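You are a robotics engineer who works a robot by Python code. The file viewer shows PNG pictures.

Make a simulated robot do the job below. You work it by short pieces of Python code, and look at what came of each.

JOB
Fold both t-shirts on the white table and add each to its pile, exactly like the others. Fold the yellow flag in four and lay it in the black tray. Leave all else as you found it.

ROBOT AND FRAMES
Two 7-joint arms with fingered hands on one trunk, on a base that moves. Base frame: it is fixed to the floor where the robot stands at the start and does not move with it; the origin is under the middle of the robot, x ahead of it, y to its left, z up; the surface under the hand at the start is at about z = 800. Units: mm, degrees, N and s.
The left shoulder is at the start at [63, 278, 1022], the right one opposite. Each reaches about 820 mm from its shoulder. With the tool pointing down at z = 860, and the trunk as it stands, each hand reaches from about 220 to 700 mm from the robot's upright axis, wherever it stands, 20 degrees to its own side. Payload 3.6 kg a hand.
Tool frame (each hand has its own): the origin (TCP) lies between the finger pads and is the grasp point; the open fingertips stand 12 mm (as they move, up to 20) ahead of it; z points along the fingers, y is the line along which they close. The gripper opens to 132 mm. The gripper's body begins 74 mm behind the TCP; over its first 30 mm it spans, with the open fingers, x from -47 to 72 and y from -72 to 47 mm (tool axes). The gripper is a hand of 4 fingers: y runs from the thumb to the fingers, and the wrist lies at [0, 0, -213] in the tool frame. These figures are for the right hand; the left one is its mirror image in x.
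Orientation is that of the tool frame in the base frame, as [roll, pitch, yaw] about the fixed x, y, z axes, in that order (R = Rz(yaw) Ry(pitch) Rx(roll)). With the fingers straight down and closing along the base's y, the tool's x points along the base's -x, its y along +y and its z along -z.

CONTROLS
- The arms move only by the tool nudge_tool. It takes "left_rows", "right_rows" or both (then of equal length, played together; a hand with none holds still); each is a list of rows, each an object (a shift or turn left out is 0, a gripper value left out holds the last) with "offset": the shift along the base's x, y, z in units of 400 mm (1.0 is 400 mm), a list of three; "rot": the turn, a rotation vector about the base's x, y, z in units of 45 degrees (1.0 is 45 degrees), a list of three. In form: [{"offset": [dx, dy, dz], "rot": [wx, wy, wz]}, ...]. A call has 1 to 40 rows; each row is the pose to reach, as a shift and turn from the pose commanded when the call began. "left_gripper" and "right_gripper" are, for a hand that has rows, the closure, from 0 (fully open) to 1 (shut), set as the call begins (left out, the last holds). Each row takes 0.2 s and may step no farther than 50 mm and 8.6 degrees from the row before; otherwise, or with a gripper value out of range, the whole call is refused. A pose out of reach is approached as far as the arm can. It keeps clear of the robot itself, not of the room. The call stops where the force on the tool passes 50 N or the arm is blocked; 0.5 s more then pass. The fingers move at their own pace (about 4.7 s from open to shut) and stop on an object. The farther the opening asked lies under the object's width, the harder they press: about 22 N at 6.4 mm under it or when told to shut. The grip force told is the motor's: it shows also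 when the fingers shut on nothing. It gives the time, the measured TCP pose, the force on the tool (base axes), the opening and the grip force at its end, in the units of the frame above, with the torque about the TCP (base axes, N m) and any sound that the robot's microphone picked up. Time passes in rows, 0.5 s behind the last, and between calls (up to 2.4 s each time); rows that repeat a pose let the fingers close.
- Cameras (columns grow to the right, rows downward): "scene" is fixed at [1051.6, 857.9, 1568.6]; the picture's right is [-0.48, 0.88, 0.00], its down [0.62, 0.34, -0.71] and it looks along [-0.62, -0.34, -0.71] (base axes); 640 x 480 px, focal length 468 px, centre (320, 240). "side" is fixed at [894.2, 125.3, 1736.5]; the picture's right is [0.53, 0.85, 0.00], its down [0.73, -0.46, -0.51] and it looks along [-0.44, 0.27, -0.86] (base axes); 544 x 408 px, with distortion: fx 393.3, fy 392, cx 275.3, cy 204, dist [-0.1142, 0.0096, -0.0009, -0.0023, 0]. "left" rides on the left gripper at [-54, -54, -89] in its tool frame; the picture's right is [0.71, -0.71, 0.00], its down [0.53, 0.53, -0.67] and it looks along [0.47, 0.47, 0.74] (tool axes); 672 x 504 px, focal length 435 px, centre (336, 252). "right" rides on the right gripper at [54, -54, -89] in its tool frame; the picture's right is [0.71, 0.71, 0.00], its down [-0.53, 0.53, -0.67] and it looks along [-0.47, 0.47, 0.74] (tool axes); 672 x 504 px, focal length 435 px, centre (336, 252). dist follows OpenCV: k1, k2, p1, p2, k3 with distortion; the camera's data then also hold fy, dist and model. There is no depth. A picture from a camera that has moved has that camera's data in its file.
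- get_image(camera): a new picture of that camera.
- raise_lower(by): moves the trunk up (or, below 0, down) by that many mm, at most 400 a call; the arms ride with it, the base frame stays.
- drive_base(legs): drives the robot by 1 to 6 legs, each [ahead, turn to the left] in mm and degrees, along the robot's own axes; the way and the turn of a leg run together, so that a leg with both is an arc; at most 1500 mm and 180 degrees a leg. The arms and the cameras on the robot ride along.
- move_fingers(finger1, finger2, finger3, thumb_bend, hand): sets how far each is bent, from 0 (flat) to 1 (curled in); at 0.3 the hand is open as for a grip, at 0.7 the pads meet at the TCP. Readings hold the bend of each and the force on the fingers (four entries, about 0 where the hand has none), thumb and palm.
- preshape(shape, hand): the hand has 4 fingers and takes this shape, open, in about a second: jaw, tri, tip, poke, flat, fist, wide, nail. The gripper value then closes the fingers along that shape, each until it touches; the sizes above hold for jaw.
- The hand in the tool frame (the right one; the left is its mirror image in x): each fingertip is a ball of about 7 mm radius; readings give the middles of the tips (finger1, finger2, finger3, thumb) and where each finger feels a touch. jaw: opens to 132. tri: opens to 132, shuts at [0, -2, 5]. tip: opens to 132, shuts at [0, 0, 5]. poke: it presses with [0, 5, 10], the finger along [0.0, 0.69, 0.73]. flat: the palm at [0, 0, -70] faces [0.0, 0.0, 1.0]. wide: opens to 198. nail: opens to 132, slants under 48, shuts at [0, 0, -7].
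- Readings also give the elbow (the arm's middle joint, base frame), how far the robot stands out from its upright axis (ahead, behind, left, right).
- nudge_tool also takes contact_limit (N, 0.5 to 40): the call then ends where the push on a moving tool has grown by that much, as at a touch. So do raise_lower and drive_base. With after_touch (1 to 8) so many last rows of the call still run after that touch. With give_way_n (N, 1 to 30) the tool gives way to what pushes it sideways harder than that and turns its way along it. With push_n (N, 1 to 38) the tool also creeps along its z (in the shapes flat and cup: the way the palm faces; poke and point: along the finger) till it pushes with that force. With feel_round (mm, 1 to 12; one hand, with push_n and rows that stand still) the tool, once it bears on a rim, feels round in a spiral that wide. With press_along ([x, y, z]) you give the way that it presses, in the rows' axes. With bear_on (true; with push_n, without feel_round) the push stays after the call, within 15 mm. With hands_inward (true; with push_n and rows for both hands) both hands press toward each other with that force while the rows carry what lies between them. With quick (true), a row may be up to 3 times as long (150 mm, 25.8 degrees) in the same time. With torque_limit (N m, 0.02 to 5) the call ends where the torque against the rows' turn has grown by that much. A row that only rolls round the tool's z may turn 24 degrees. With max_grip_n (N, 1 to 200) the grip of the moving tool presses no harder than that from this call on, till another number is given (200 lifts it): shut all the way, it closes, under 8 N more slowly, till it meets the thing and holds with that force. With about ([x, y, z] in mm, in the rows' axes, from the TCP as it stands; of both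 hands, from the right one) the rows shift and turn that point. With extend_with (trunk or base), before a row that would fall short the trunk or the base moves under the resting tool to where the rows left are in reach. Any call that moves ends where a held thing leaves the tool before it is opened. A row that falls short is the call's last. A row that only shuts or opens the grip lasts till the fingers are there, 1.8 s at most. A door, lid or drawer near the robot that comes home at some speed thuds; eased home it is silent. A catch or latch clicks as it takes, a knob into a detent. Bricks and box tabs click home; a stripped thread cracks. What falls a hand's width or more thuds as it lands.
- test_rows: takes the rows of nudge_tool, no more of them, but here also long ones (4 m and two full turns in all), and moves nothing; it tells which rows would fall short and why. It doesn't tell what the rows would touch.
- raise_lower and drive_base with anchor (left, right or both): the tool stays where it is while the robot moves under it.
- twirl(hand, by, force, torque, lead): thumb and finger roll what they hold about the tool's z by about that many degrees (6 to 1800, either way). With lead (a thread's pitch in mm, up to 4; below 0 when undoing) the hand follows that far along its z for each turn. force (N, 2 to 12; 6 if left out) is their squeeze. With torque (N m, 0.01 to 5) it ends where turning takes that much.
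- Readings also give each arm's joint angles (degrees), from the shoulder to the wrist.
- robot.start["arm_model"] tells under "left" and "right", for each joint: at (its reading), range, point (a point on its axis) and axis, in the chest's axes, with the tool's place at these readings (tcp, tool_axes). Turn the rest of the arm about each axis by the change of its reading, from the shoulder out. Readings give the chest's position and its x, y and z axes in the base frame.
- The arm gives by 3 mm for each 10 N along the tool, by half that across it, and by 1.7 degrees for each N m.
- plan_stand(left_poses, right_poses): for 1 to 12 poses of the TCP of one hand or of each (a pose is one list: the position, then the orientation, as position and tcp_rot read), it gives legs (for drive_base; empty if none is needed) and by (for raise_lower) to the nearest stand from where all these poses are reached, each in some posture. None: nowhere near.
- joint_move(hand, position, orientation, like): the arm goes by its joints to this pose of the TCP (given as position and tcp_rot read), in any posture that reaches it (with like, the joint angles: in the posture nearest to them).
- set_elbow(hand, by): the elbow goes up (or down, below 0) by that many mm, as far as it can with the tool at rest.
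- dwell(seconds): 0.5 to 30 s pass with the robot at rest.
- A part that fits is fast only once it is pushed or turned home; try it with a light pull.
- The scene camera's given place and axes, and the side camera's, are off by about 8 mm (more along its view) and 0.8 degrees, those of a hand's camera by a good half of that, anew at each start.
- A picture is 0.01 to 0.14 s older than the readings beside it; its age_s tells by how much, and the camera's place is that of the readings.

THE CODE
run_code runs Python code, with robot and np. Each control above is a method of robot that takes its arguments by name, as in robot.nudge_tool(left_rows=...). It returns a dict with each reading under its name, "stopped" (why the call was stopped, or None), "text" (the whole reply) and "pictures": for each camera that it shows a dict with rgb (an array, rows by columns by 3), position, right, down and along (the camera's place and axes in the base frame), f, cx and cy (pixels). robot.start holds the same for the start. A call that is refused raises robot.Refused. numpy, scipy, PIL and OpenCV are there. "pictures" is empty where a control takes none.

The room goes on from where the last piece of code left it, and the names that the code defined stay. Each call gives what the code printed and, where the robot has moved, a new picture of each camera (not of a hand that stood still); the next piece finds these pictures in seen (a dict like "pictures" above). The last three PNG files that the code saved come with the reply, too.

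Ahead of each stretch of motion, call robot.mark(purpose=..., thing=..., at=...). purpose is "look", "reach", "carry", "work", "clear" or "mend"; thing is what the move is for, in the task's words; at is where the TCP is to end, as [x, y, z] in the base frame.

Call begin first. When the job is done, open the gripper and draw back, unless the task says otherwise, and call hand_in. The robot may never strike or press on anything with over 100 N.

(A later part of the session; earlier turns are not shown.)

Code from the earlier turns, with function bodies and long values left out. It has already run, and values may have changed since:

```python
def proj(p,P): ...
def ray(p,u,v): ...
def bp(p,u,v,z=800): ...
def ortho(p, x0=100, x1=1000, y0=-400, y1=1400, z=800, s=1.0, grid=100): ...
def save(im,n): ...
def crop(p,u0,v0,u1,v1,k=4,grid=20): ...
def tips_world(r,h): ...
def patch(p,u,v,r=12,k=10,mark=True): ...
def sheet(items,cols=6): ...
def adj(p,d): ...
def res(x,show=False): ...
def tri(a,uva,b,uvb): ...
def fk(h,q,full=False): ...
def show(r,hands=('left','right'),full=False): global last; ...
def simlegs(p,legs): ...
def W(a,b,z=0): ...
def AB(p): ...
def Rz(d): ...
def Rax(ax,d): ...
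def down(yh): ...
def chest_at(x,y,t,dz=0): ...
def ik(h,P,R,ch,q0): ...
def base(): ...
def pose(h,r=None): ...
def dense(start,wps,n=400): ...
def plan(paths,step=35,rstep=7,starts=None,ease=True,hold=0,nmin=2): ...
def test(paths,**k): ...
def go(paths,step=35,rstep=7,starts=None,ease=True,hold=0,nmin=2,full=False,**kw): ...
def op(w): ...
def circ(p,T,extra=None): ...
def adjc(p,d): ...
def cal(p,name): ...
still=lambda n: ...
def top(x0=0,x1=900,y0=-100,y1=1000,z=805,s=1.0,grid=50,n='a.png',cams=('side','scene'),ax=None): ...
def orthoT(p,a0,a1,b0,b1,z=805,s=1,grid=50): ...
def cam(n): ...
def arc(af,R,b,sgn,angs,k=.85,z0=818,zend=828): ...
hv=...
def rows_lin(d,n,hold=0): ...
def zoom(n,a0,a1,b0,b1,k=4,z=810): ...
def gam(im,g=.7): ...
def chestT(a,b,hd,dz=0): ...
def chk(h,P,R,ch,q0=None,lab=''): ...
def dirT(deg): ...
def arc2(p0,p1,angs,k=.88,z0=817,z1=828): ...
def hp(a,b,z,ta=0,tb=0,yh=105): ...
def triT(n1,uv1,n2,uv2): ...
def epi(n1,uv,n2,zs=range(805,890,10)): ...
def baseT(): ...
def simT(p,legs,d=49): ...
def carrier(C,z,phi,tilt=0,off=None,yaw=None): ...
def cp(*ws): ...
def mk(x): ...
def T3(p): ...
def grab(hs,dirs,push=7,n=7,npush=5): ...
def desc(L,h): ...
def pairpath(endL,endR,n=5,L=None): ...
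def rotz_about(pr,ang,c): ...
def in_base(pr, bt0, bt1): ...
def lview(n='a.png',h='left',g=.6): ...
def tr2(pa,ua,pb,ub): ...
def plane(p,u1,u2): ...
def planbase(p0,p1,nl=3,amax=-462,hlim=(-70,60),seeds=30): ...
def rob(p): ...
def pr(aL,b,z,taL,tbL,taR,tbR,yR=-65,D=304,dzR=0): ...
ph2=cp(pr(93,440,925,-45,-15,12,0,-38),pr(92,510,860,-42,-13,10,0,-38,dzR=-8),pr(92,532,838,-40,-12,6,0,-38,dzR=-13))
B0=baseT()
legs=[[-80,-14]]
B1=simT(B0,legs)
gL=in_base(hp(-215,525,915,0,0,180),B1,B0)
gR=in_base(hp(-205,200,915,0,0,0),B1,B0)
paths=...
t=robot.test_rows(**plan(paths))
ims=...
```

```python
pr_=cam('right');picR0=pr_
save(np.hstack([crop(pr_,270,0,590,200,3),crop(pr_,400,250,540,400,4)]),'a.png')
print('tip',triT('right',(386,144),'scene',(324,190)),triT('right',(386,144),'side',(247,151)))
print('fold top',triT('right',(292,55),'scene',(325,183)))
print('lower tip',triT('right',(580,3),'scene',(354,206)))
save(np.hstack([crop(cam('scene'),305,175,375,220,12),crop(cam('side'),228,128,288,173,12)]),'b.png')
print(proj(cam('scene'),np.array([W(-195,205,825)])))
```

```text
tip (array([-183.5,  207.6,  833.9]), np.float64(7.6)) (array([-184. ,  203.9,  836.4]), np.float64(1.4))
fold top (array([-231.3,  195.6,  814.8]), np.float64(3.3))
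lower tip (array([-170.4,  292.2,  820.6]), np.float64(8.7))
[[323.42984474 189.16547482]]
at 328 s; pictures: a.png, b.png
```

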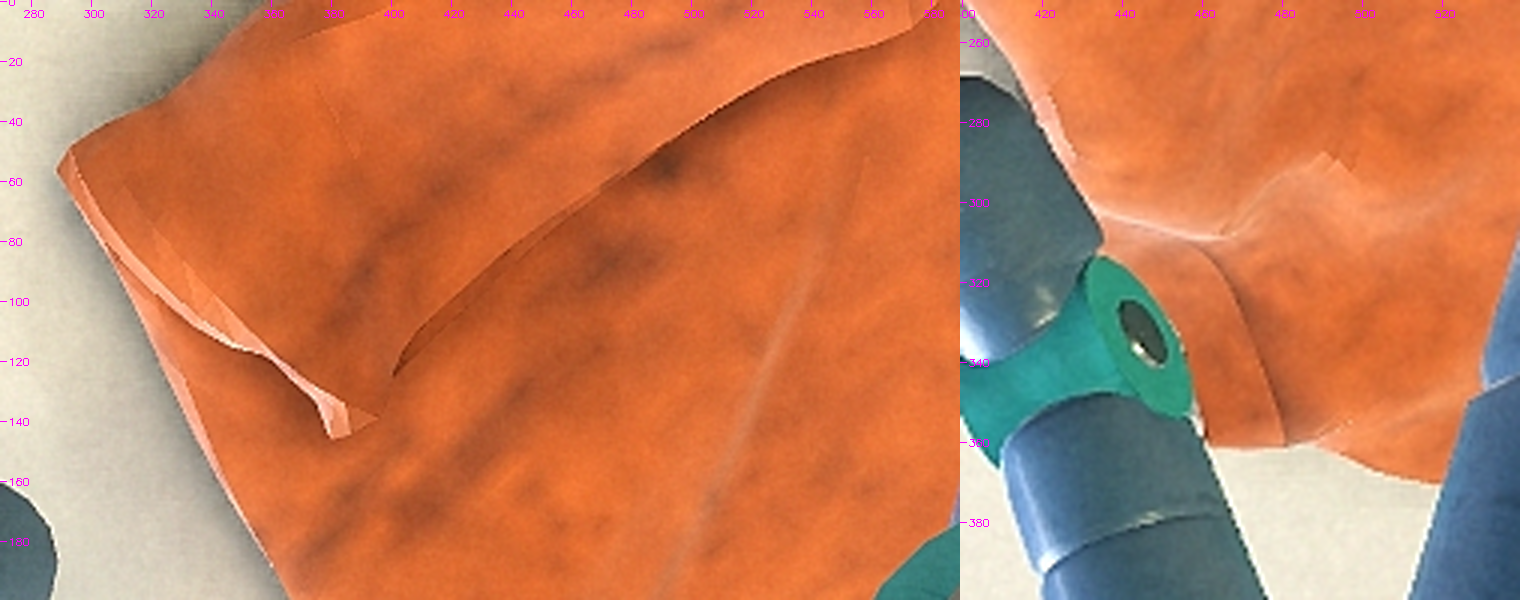

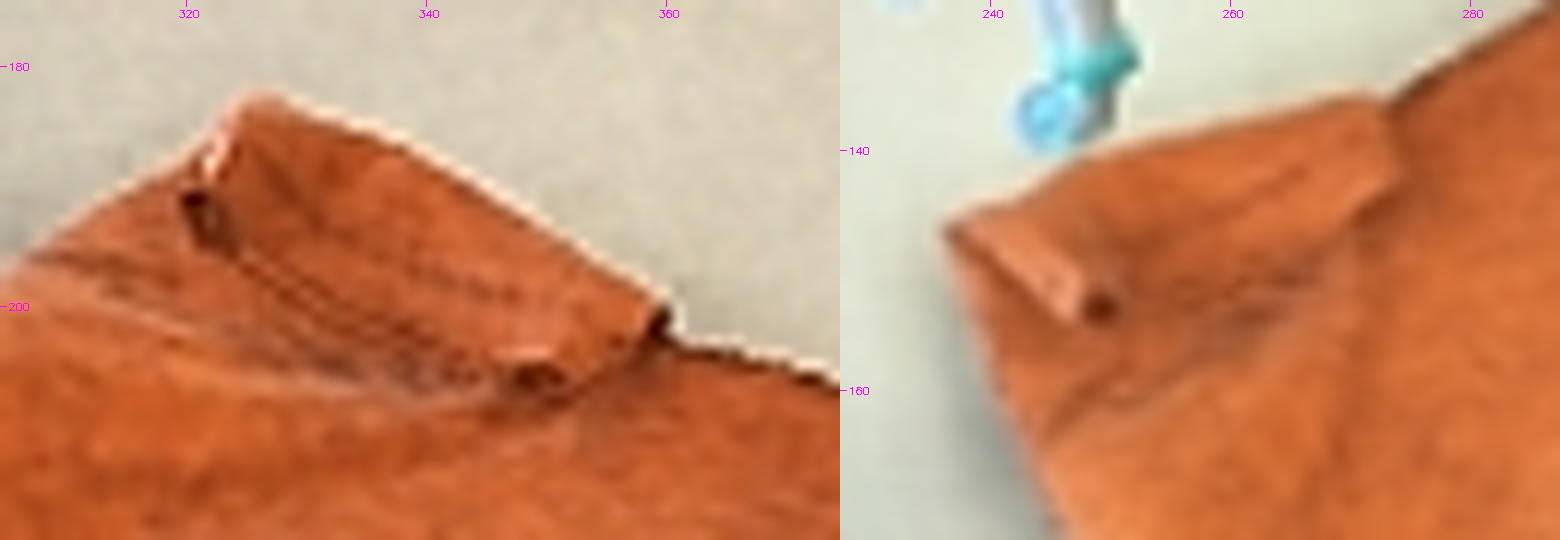

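```python
ims=[orthoT(cam(c),-360,-40,500,860,z,2.0,20) for c,z in(('side',806),('scene',806))]
ims2=[orthoT(cam(c),-360,-40,500,860,z,2.0,20) for c,z in(('side',842),('scene',842))]
save(np.vstack([np.hstack(ims),np.hstack(ims2)]),'a.png')
```

```text
at 328 s; pictures: a.png
```

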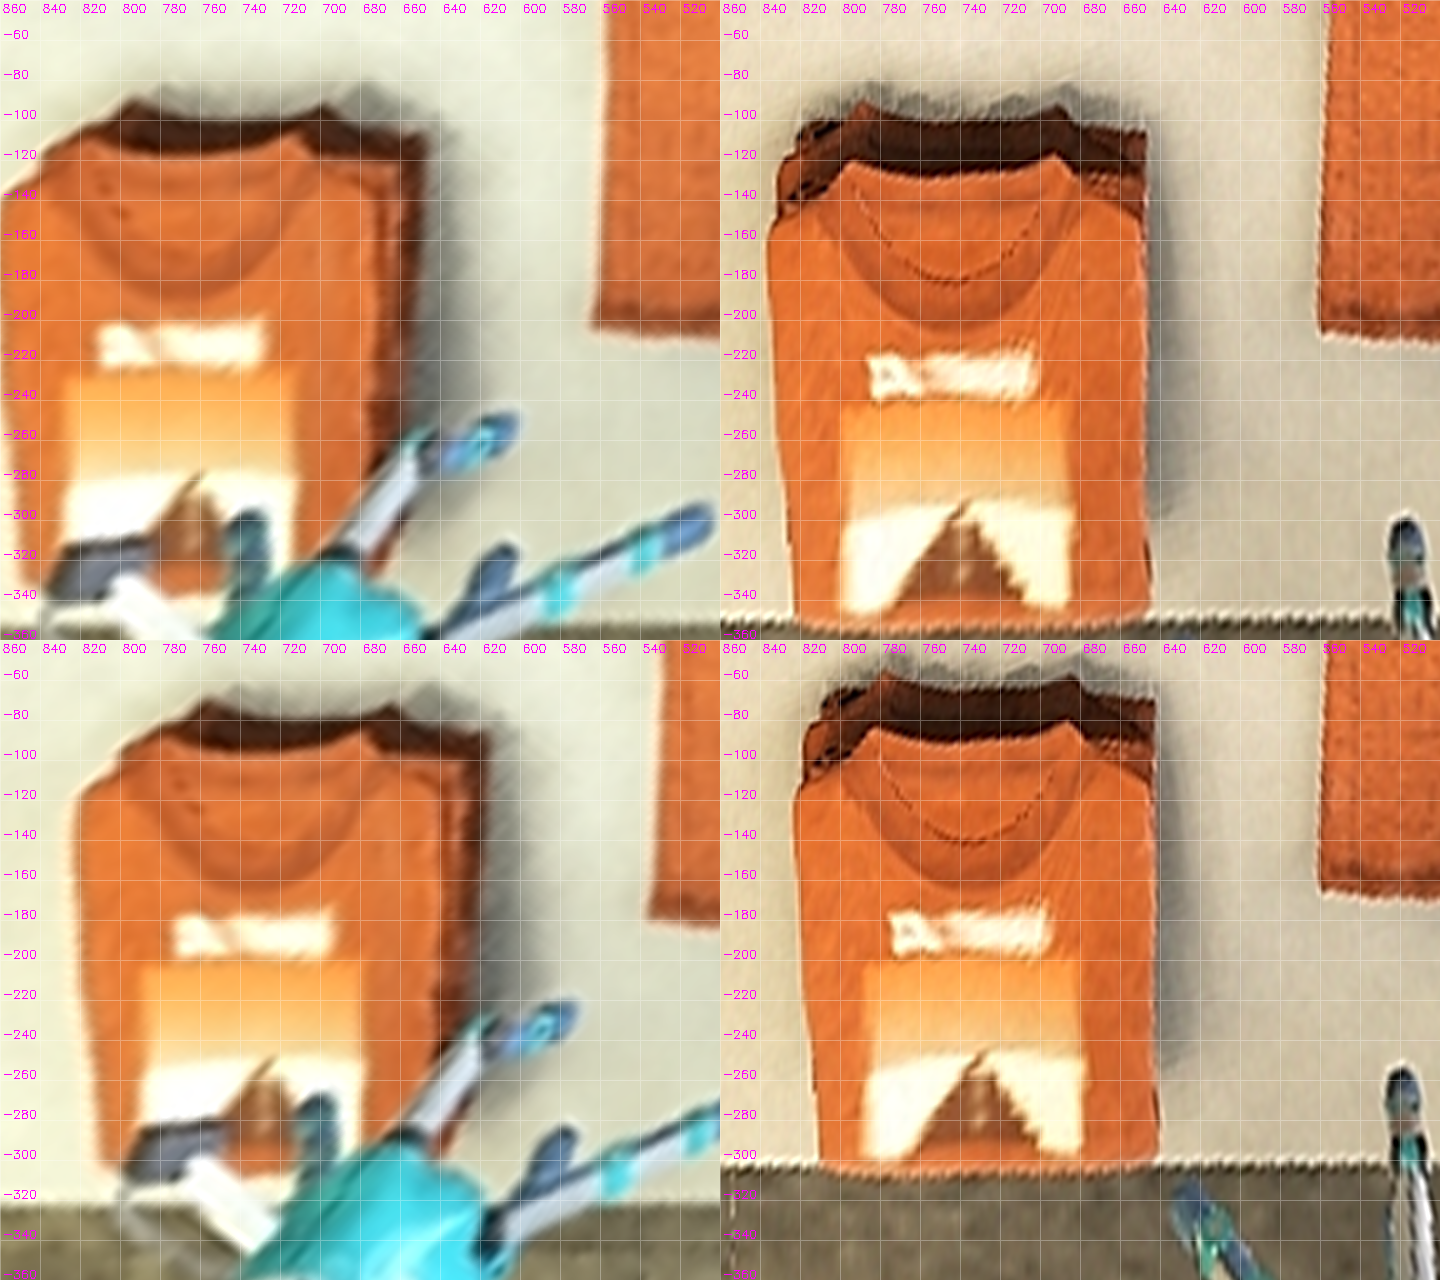

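```python
robot.mark(purpose='reach',thing='orange t-shirt',at=W(-187,216,836).tolist())
paths={'left':[hp(-198,530,850,0,0,180),hp(-198,530,821,0,0,180)],'right':[hp(-183,214,868,0,19,0),hp(-187,216,836,0,22,0)]}
r=go(paths,step=25,rstep=6)
print([T3(t).round() for t in tips_world(last,'right')],[T3(t).round() for t in tips_world(last,'left')])
hv('b.png',z=812)
```

```text
t 329.7 stopped None base [-177.5, 530.3, 2.3] chest [-166.5, 532.3, 1091.0]
  left [203.1, 758.1, 820.2] [179.8, 0.3, -84.6] F [-4.1, -0.5, 2.0] w 44.4 gf 0.1
  right [241.4, 446.3, 835.4] [-157.9, 0.0, 95.0] F [-0.9, 0.9, -0.1] w 40.8 gf 0.1
  >> ["left joints allow a turn about the tool's z of: [250.0, -100.0]", "right joints allow a turn about the tool's z of: [110.0, -230.0]"]
[array([-186.,  306.,  840.]), array([-164.,  216.,  821.]), array([-185.,  125.,  840.]), array([-214.,  216.,  841.])] [array([-198.,  625.,  828.]), array([-226.,  530.,  816.]), array([-197.,  432.,  829.]), array([-169.,  530.,  816.])]
at 330 s; pictures: scene, right, left, side, b.png
```

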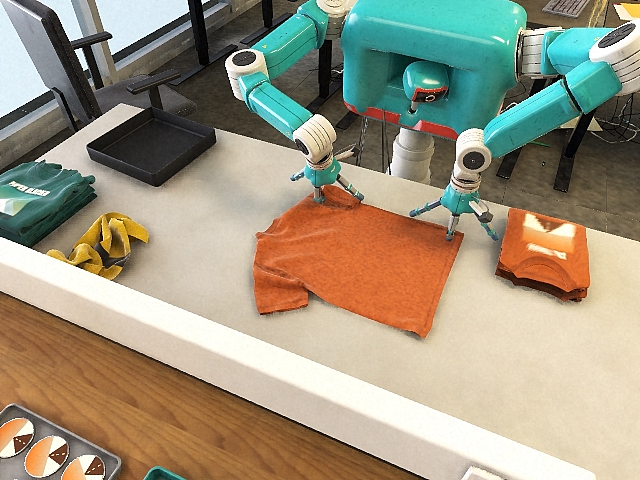

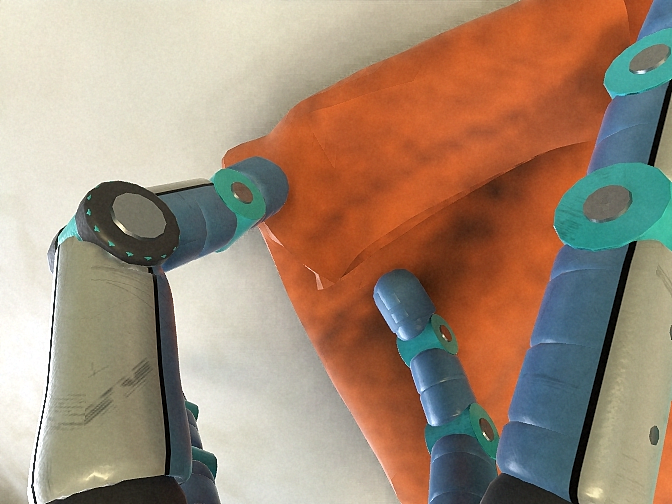

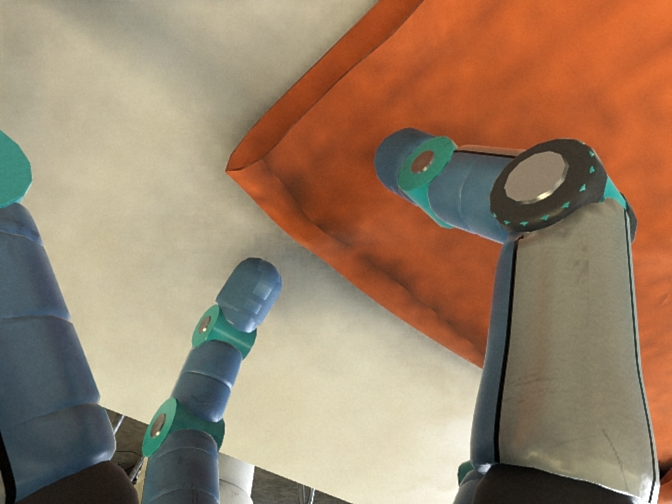

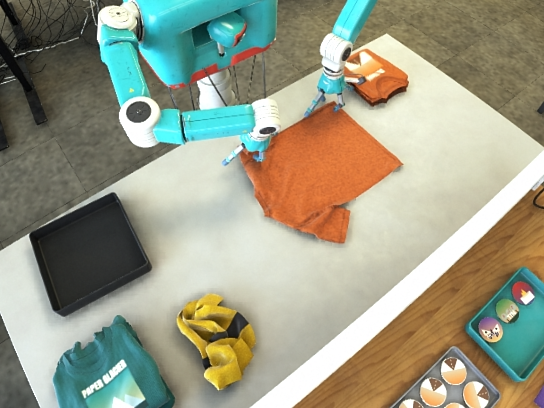

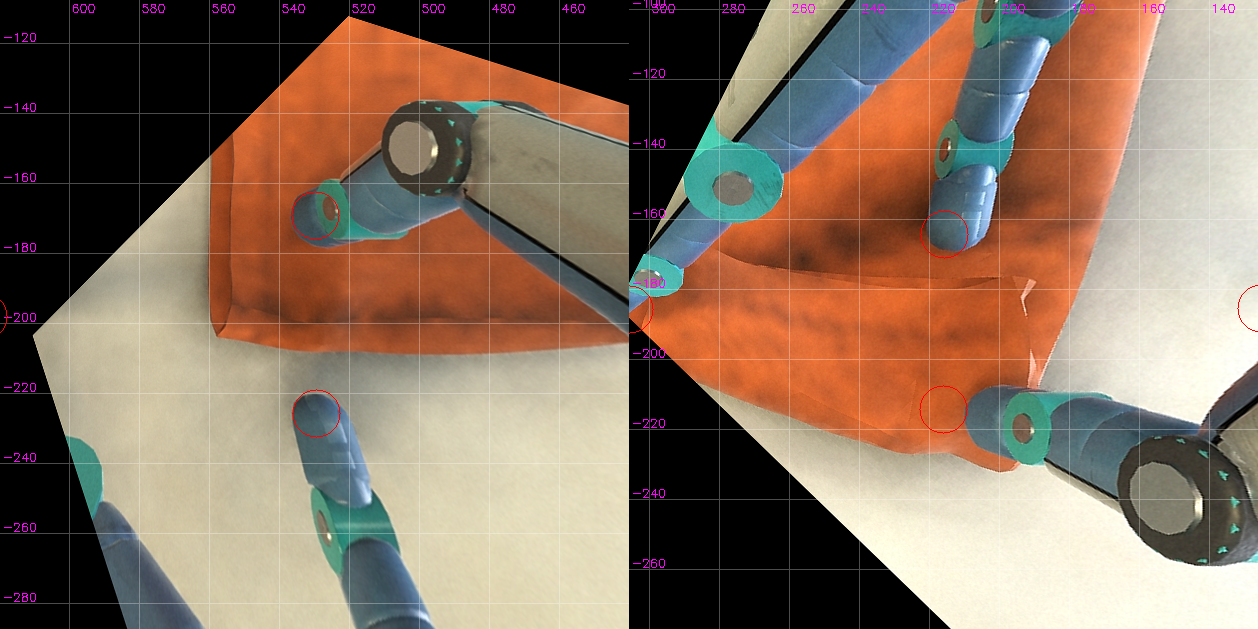

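```python
print(tr2(picR0,(382,144),cam('right'),(321,288)))
r=show(robot.nudge_tool(left_rows=still(5),push_n=7),hands=['left'])
dL=W(17,0,0)-W(0,0,0);dR=W(-20,-2,3)-W(0,0,0)
r=show(robot.nudge_tool(left_rows=rows_lin(dL,7,3),right_rows=rows_lin(dR,6,4),left_gripper=1,right_gripper=1),full=True)
print([T3(pose(h)[0]) for h in('left','right')])
```

```text
(array([-181.,  201.,  827.]), np.float64(0.3))
t 331.0 stopped None base [-177.5, 530.3, 2.3] chest [-166.6, 532.4, 1091.0]
  left [202.4, 758.4, 815.5] [179.8, 0.2, -84.6] F [-3.8, -0.6, 2.2] w 44.4 gf 0.0
t 333.5 stopped None base [-177.5, 530.3, 2.3] chest [-167.2, 532.3, 1091.1]
  left [219.2, 759.6, 818.1] [179.9, 0.2, -84.6] F [-5.4, -0.8, 6.5] w 0.0 gf 19.9
    tips [[-95.0, -0.1, -7.8], [-0.4, 6.7, 9.8], [97.5, -0.4, -9.7], [-0.6, -8.4, 7.9]] bend [0.06, 0.67, 0.04, 0.7] ff [0.0, 2.5, 0.1, 0.1, 0.1, 0.0] 
    q [110.8, 52.5, -123.9, 115.3, -80.0, 46.8, 75.1] elbow [119.0, 949.0, 1227.2]
  right [221.3, 442.6, 838.7] [-158.1, 0.0, 95.0] F [-0.5, 1.4, -0.1] w 0.0 gf 21.9
    tips [[91.3, 0.4, -4.7], [-0.1, 0.0, 7.6], [-87.2, -0.2, -2.2], [0.4, -6.7, 8.2]] bend [0.11, 0.7, 0.14, 0.7] ff [0.0, 0.0, 0.0, 0.0, 0.0, 0.1] 
    q [75.7, 34.5, -68.8, 90.5, 99.5, -97.9, 68.2] elbow [182.9, 184.8, 1046.1]
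[array([-181.4,  529.8,  818.1]), array([-207.5,  213.9,  838.7])]
at 334 s; pictures: scene, right, left, side
```

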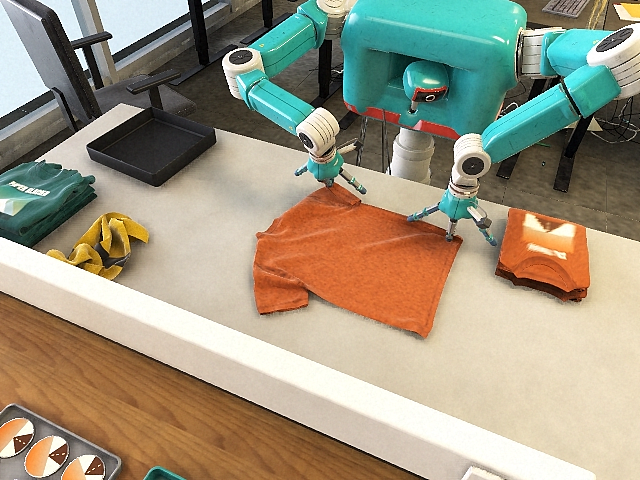

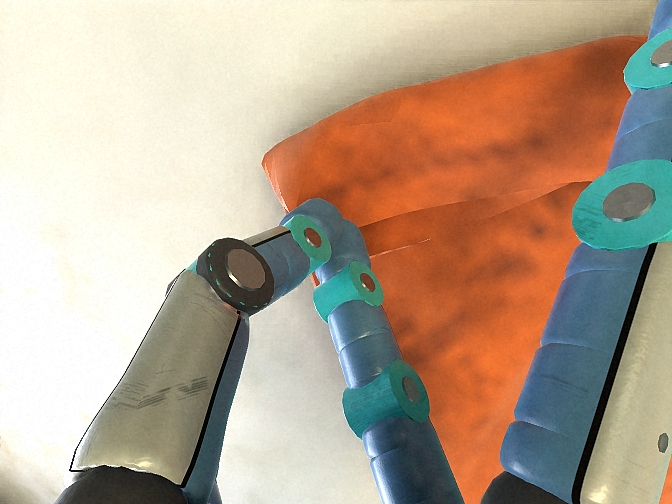

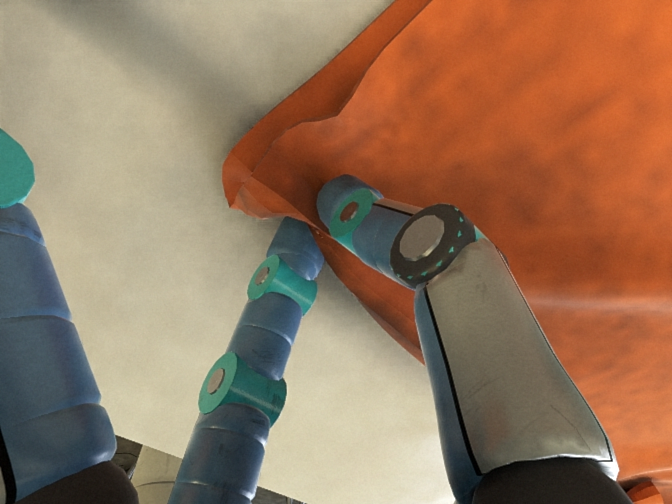

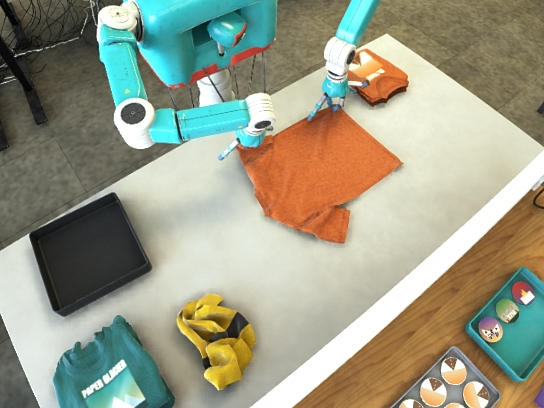

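```python
picR1=cam('right')
save(np.hstack([crop(picR1,240,120,480,320,4),crop(cam('scene'),305,160,375,227,12)[:800]]),'a.png')
print([T3(t).round() for t in tips_world(last,'right')])
```

```text
[array([-205.,  305.,  843.]), array([-210.,  214.,  832.]), array([-207.,  127.,  841.]), array([-217.,  214.,  834.])]
at 334 s; pictures: a.png
```

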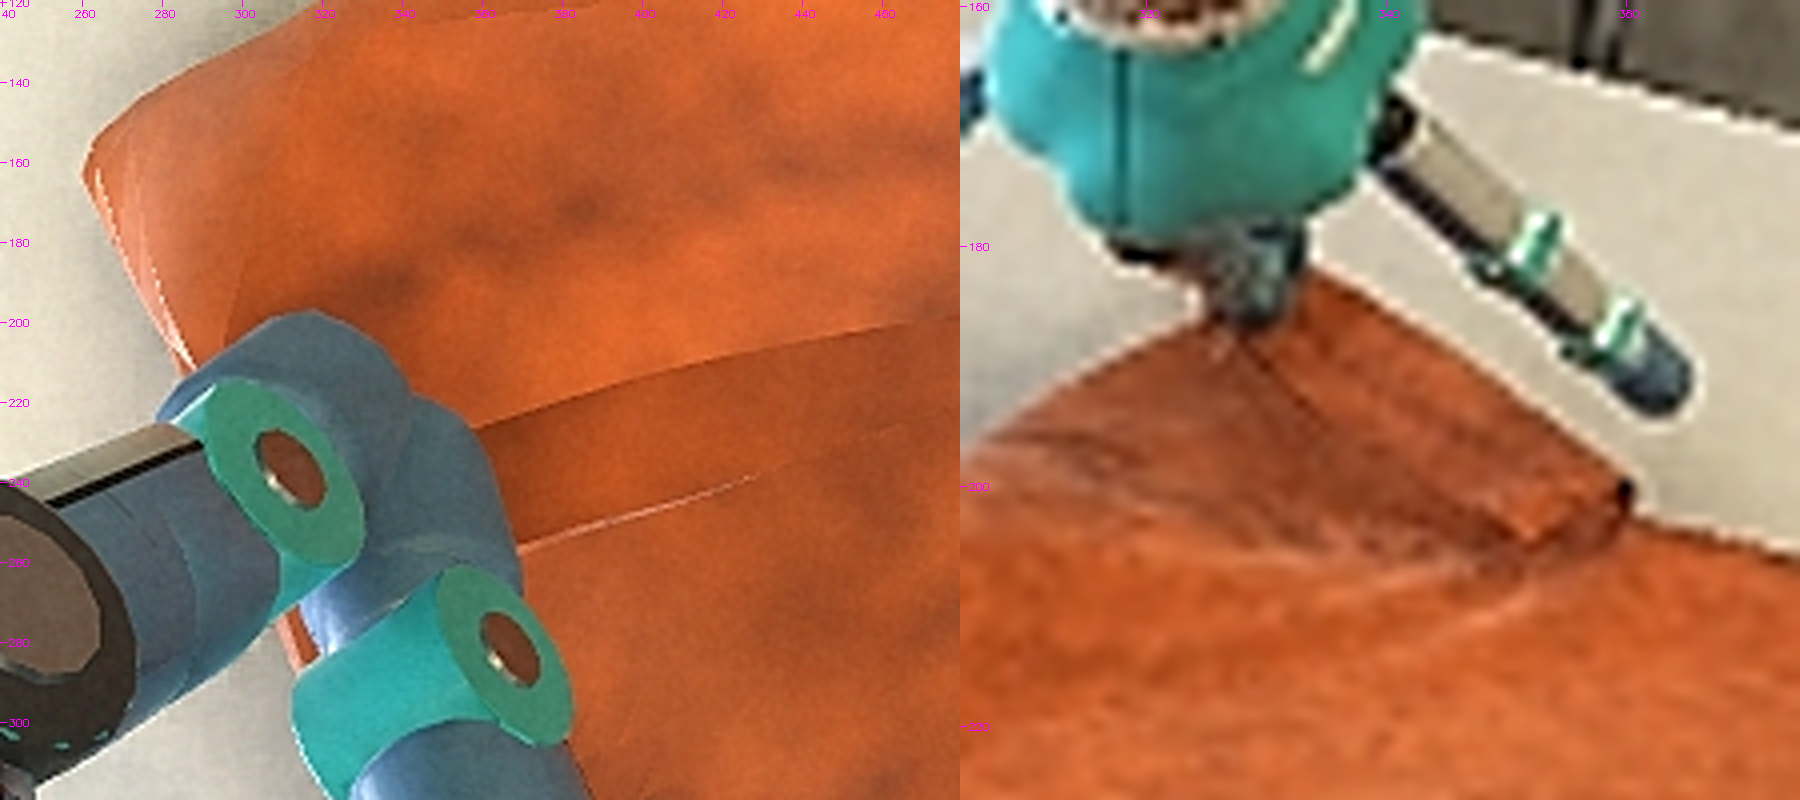

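```python
robot.mark(purpose='work',thing='orange t-shirt',at=W(-215,216,858).tolist())
r=go({'right':[hp(-214,216,858,0,20,0)]},step=15)
picR2=cam('right')
save(np.hstack([crop(picR2,240,60,520,300,3),crop(cam('scene'),305,160,375,220,12)]),'a.png')
```

```text
t 334.7 stopped None base [-177.5, 530.3, 2.3] chest [-166.9, 532.3, 1091.0]
  right [214.5, 444.3, 858.7] [-159.8, 0.2, 95.0] F [-0.9, 1.1, -0.4] w 0.0 gf 10.9
  >> ["right joints allow a turn about the tool's z of: [100.0, -240.0]"]
at 335 s; pictures: scene, right, side, a.png
```

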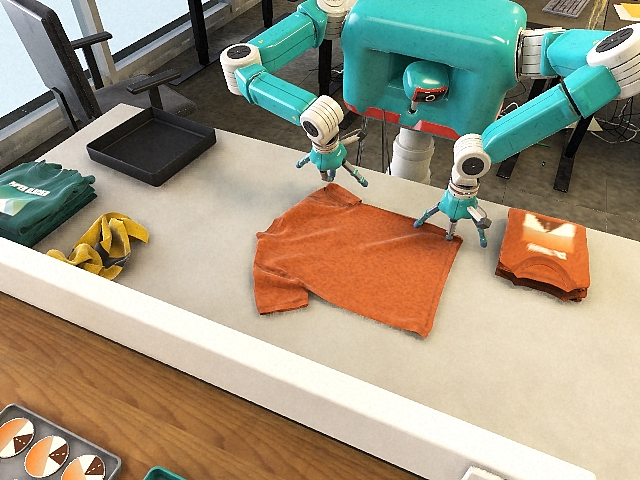

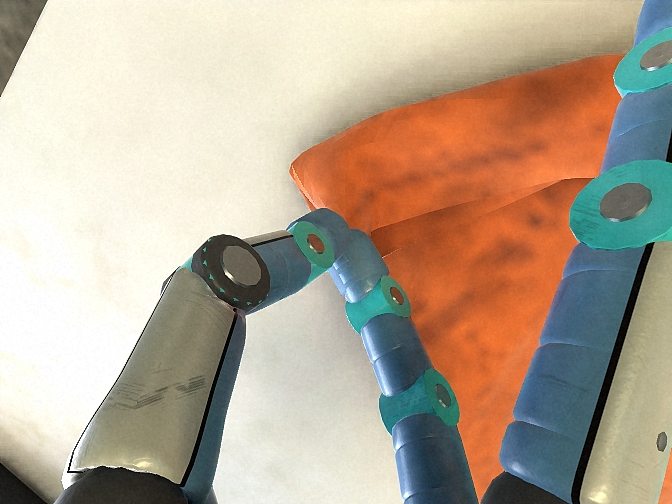

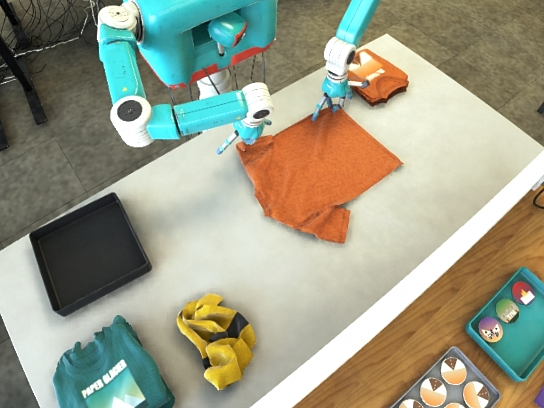

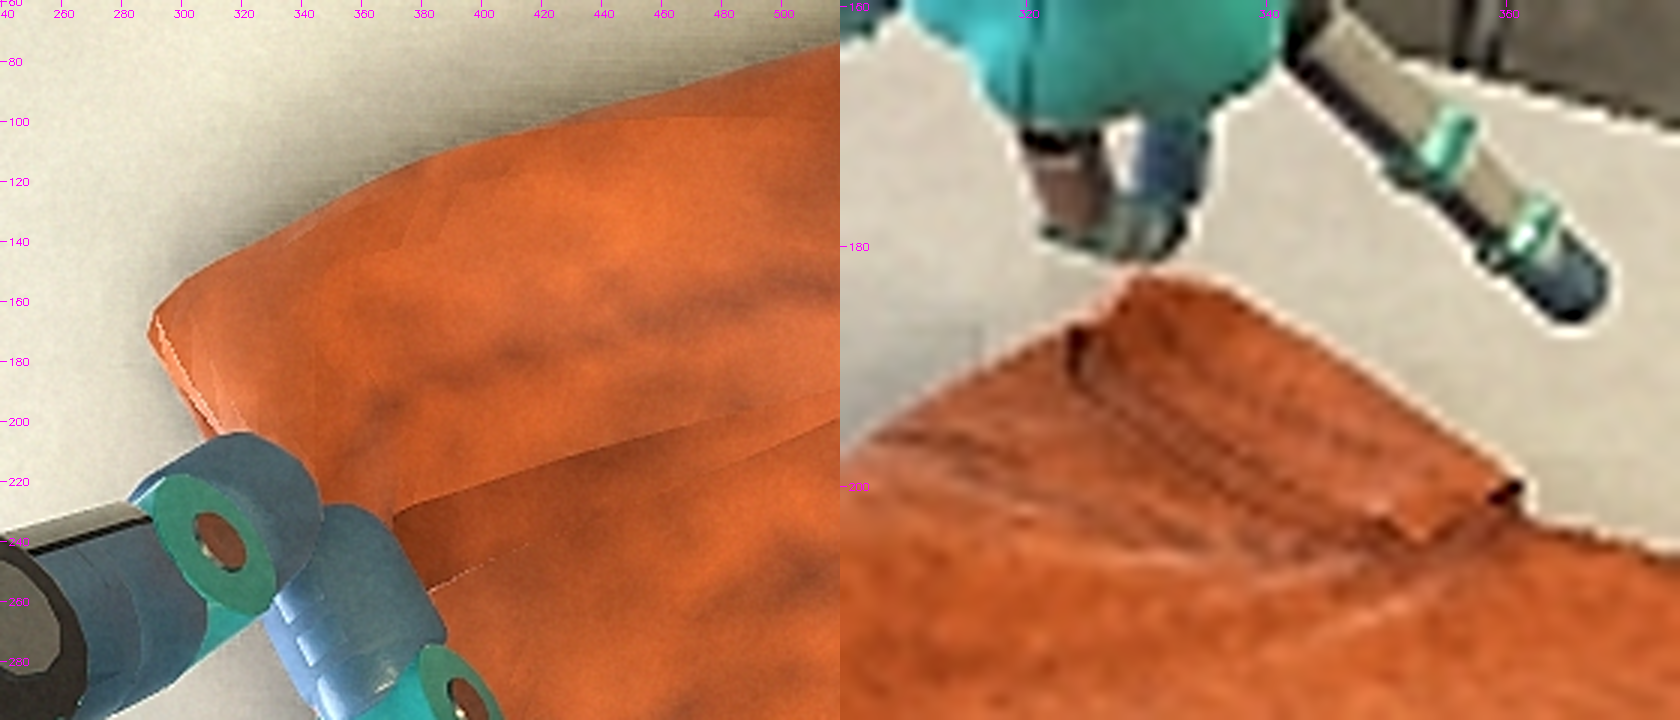

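```python
robot.mark(purpose='mend',thing='orange t-shirt',at=W(-189,209,836).tolist())
r=go({'right':[hp(-196,211,858,0,27,0),hp(-186,209,848,0,31,0),hp(-187,209,835.5,0,31,0)]},step=9,rstep=4,right_gripper=op(42),hold=1)
print([T3(t).round() for t in tips_world(last,'right')])
picR3=cam('right')
save(np.hstack([crop(picR3,240,120,480,360,3),crop(cam('side'),225,120,285,180,12)]),'a.png')
```

```text
t 336.8 stopped None base [-177.5, 530.3, 2.3] chest [-166.5, 532.3, 1090.2]
  right [242.2, 439.4, 834.8] [-148.8, -0.2, 95.4] F [-0.8, 1.4, 0.0] w 41.4 gf 0.0
  >> ["right joints allow a turn about the tool's z of: [120.0, -230.0]"]
[array([-183.,  304.,  842.]), array([-166.,  209.,  816.]), array([-182.,  113.,  843.]), array([-214.,  209.,  845.])]
at 337 s; pictures: scene, right, side, a.png
```

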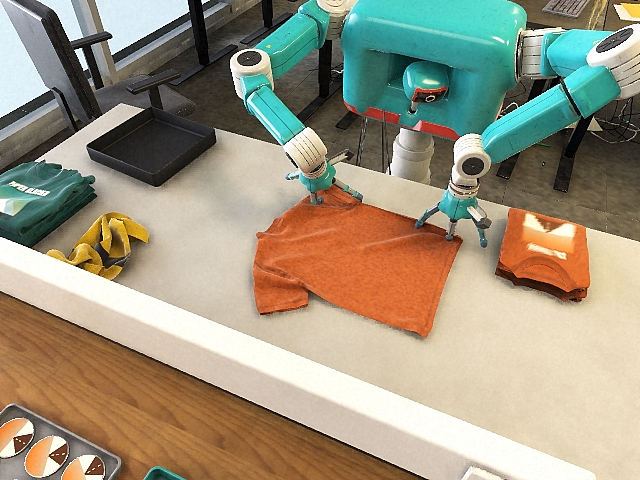

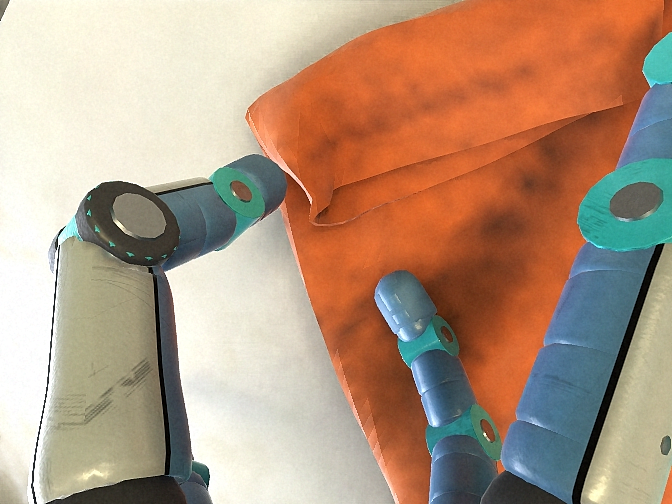

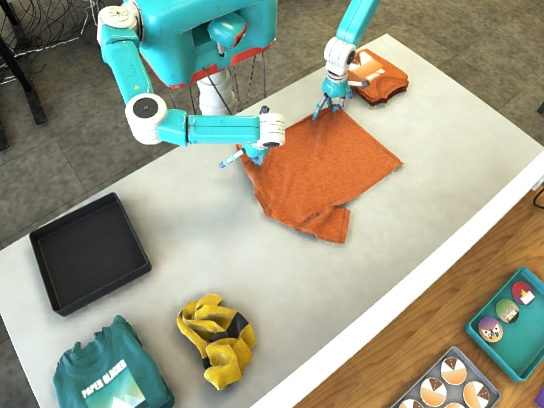

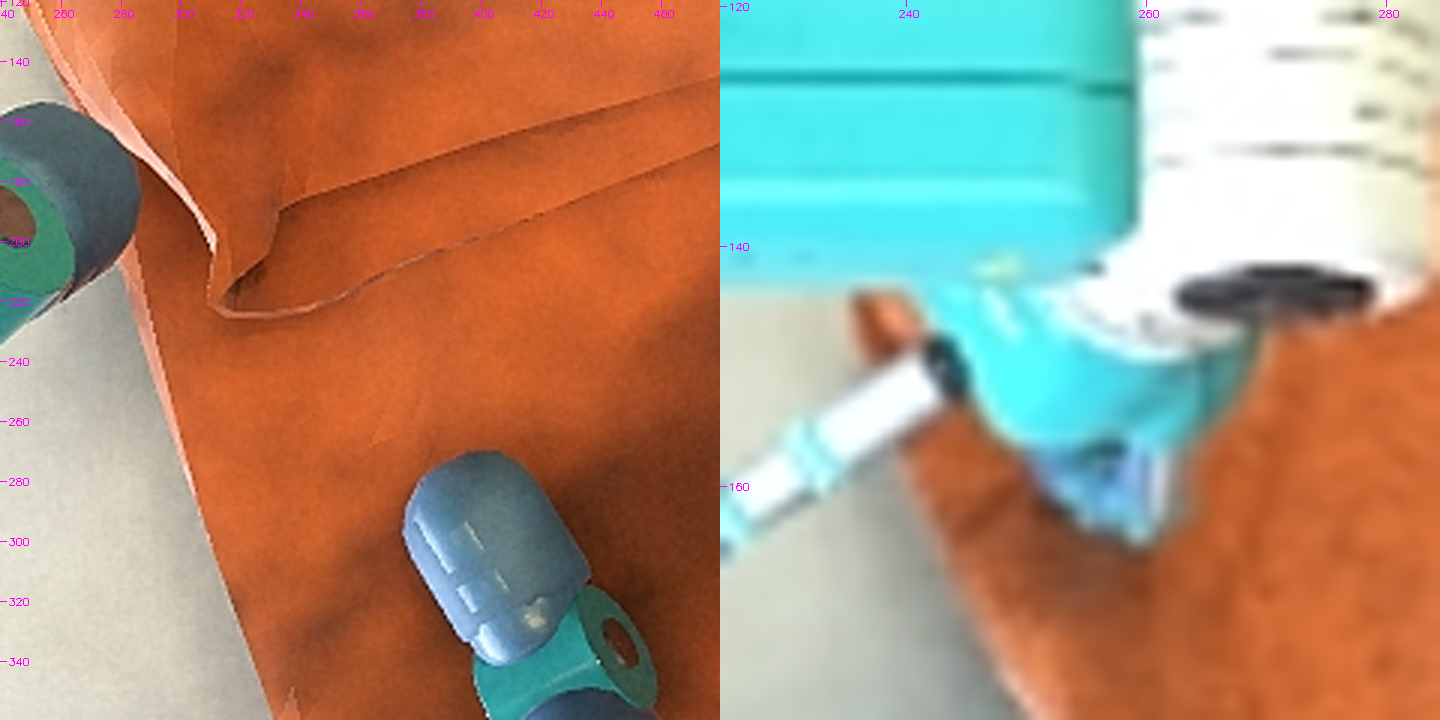

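```python
print(tr2(picR2,(371,231),picR3,(333,190)), tr2(picR2,(291,168),picR3,(247,116)))
oA,nA=plane(picR2,(382,256),(500,207))
for uv in [(315,225),(335,224),(360,214),(400,199),(450,178)]:
    o,d=ray(picR3,*uv);s=((oA-o)@nA)/(d@nA);print(uv,T3(o+s*d).round(),[T3(bp(picR3,*uv,z)).round() for z in(812,822)])
```

```text
(array([-204.,  210.,  812.]), np.float64(1.5)) (array([-241.,  201.,  809.]), np.float64(0.2))
(315, 225) [-198.  204.  822.] [array([-199.,  198.,  812.]), array([-198.,  204.,  822.])]
(335, 224) [-195.  206.  816.] [array([-195.,  204.,  812.]), array([-195.,  209.,  822.])]
(360, 214) [-193.  214.  814.] [array([-193.,  213.,  812.]), array([-193.,  218.,  822.])]
(400, 199) [-189.  226.  811.] [array([-189.,  227.,  812.]), array([-189.,  230.,  822.])]
(450, 178) [-186.  242.  810.] [array([-186.,  242.,  812.]), array([-186.,  244.,  822.])]
at 337 s; pictures: none, as the robot has not moved
```

```python
r=go({'right':[hp(-200,204,834,0,31,0),hp(-232,204,834,0,31,0)]},step=8,rstep=4,hold=1)
print([T3(t).round() for t in tips_world(last,'right')])
picR4=cam('right')
save(np.hstack([crop(picR4,240,120,480,360,3),crop(cam('scene'),300,160,360,220,12)]),'a.png')
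```

```text
t 338.7 stopped None base [-177.5, 530.3, 2.3] chest [-166.5, 532.3, 1090.2]
  right [198.5, 431.1, 834.2] [-149.4, -0.4, 94.8] F [-0.7, 1.3, -0.1] w 41.4 gf 0.1
  >> ["right joints allow a turn about the tool's z of: [110.0, -240.0]"]
[array([-226.,  299.,  842.]), array([-210.,  204.,  816.]), array([-228.,  108.,  842.]), array([-258.,  205.,  844.])]
at 339 s; pictures: scene, right, side, a.png
```

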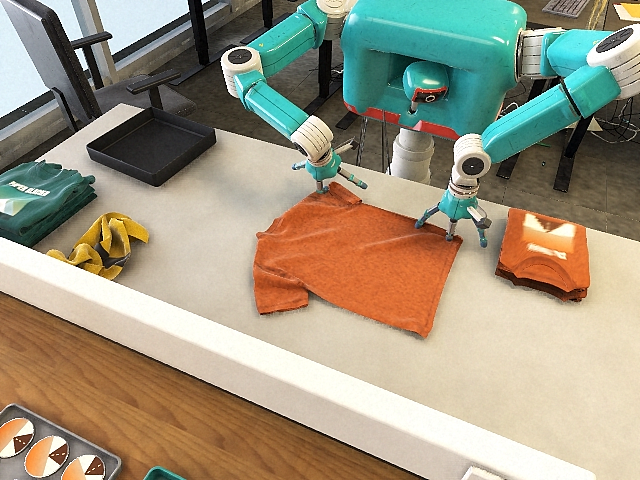

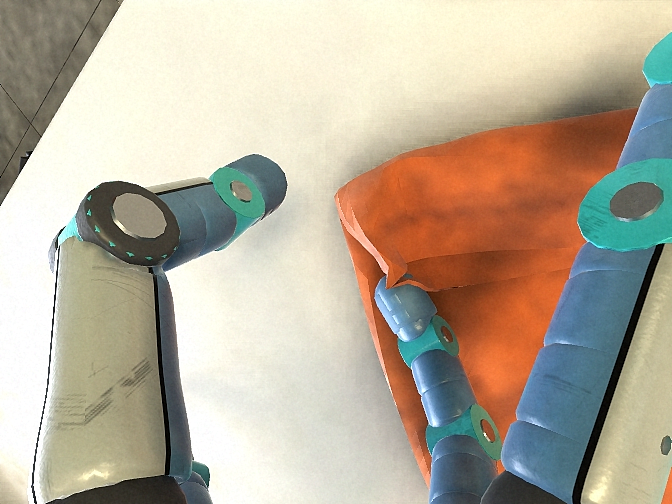

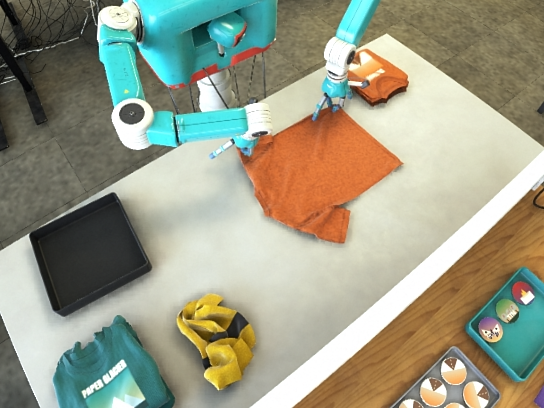

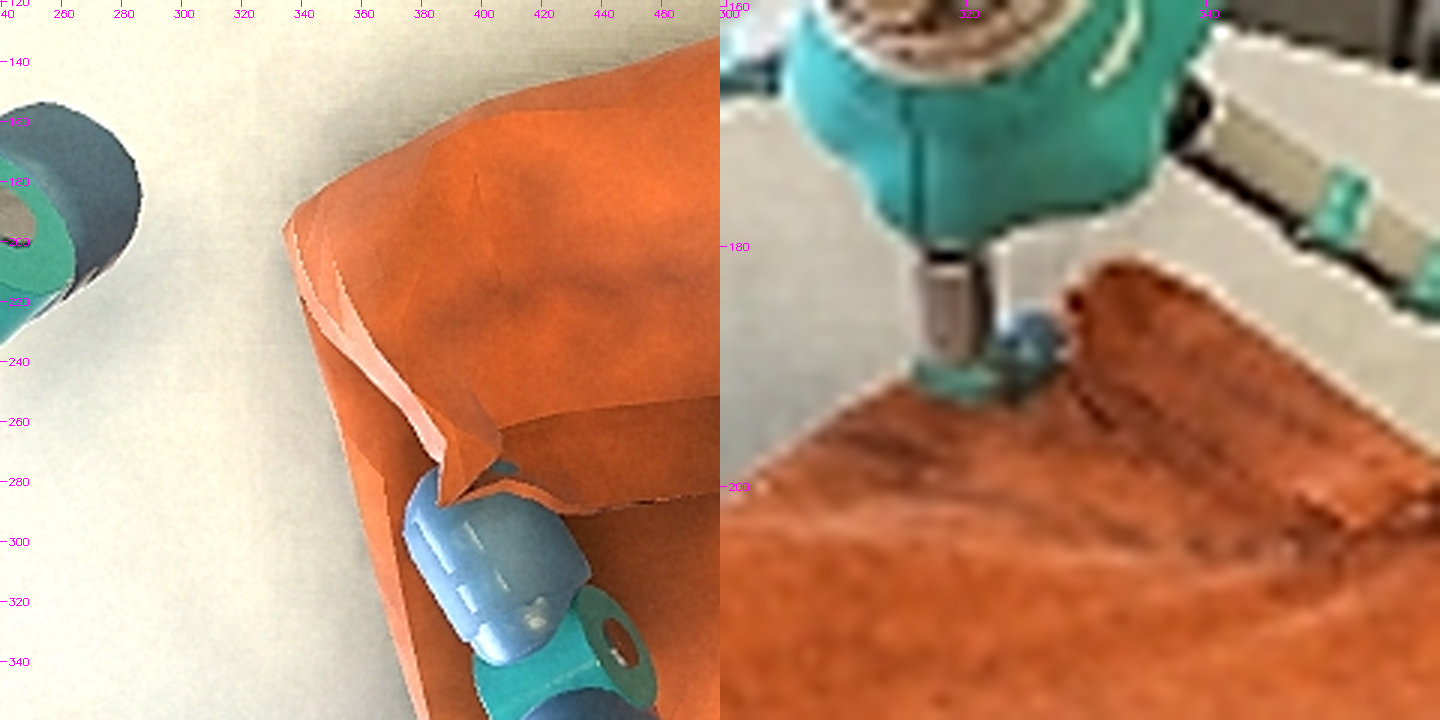

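```python
D=lambda a,b,z:(W(a,b,z)-W(0,0,0))
def rowsT(pts): return [{'offset':(D(*p)/400).tolist()} for p in pts]
r=show(robot.nudge_tool(right_rows=rowsT([(-3,2,0),(-4,3,-1),(-3,4,-2),(-1,4,-3),(1,4,-4),(3,4,-5),(4,4,-5),(4,4,-5),(4,4,-5),(4,4,-5)]),right_gripper=1),hands=['right'],full=True)
print([T3(t).round() for t in tips_world(last,'right')])
picR5=cam('right')
save(np.hstack([crop(picR5,220,120,460,360,3),crop(cam('scene'),300,160,360,220,12)]),'a.png')
```

```text
t 341.1 stopped None base [-177.5, 530.3, 2.3] chest [-166.5, 532.3, 1090.2]
  right [201.7, 435.1, 829.3] [-149.3, -0.4, 94.8] F [-0.9, 1.2, -0.1] w 0.0 gf 22.0
    tips [[91.1, -0.5, -4.8], [-0.2, 5.8, 9.2], [-90.7, -0.1, -4.3], [-0.5, 0.3, 6.1]] bend [0.11, 0.68, 0.11, 0.7] ff [0.0, 0.0, 0.0, 0.1, 0.0, 0.1] 
    q [75.9, 34.6, -72.8, 87.7, 107.5, -97.8, 65.5] elbow [182.9, 184.0, 1044.9]
[array([-225.,  299.,  834.]), array([-227.,  208.,  818.]), array([-226.,  117.,  832.]), array([-231.,  208.,  824.])]
at 341 s; pictures: scene, right, side, a.png
```

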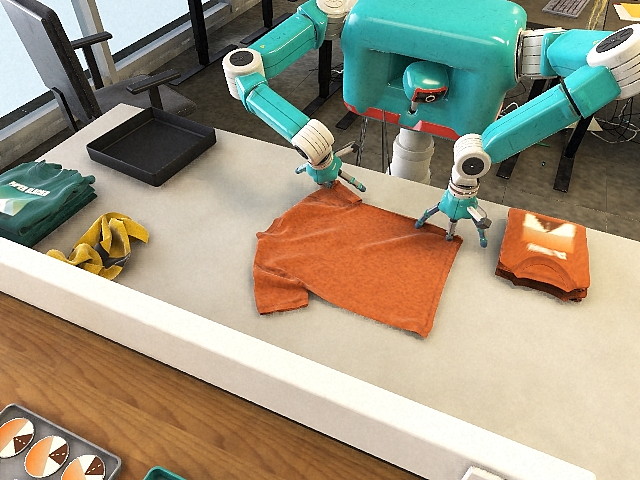

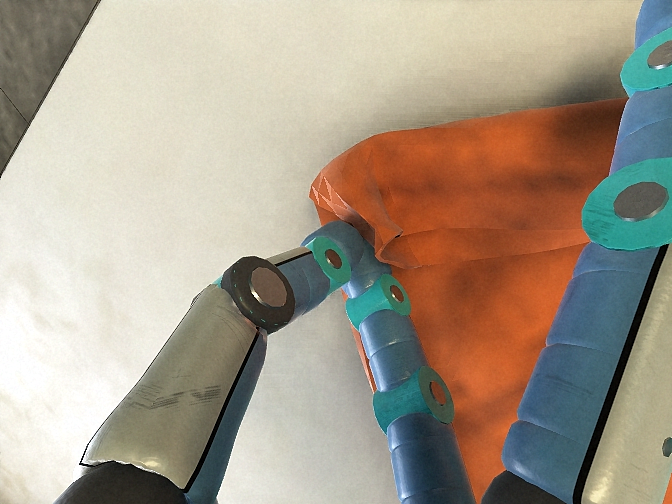

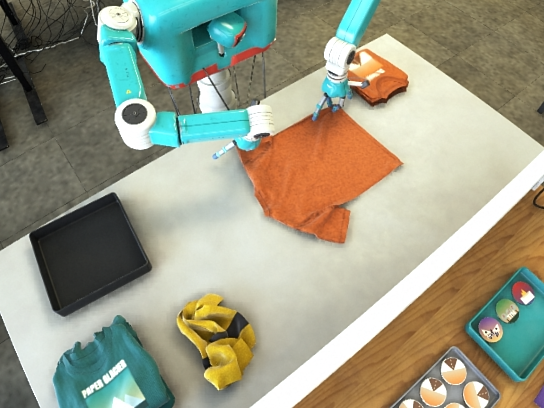

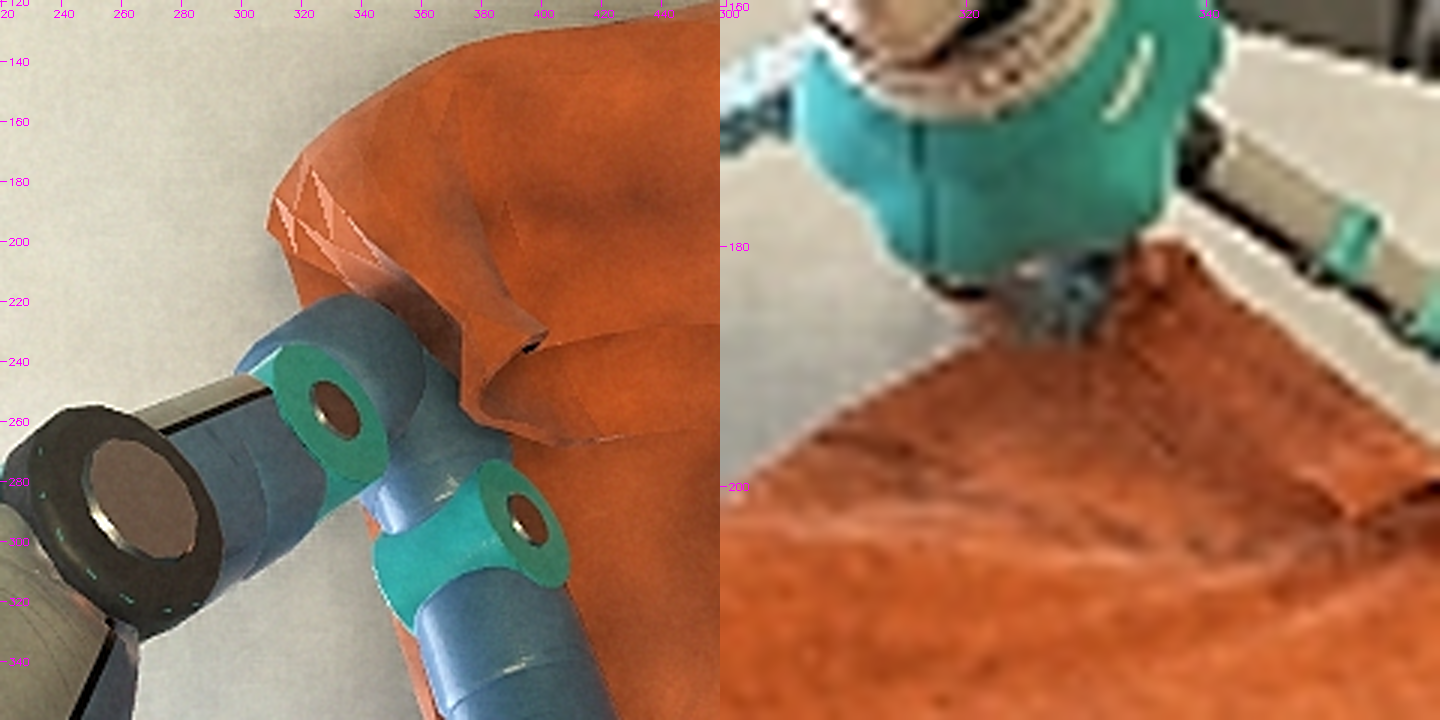

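```python
r=go({'right':[hp(-220,225,827,0,31,0),hp(-220,245,828,0,30,0),hp(-245,256,834,0,24,0),hp(-290,266,836,0,12,0)]},step=14,rstep=4)
print([T3(t).round() for t in tips_world(last,'right')])
picR6=cam('right')
save(np.hstack([crop(picR6,220,0,660,360,2),crop(cam('scene'),300,140,390,230,8)]),'a.png')
```

```text
t 343.7 stopped None base [-177.5, 530.3, 2.3] chest [-166.6, 532.2, 1091.4]
  right [134.4, 487.0, 835.9] [-167.8, 0.4, 95.3] F [-1.0, 1.4, -0.2] w 0.0 gf 3.2
  >> ["right joints allow a turn about the tool's z of: [80.0, -260.0]"]
[array([-291.,  349.,  836.]), array([-285.,  266.,  828.]), array([-290.,  184.,  836.]), array([-294.,  266.,  832.])]
at 344 s; pictures: scene, right, side, a.png
```

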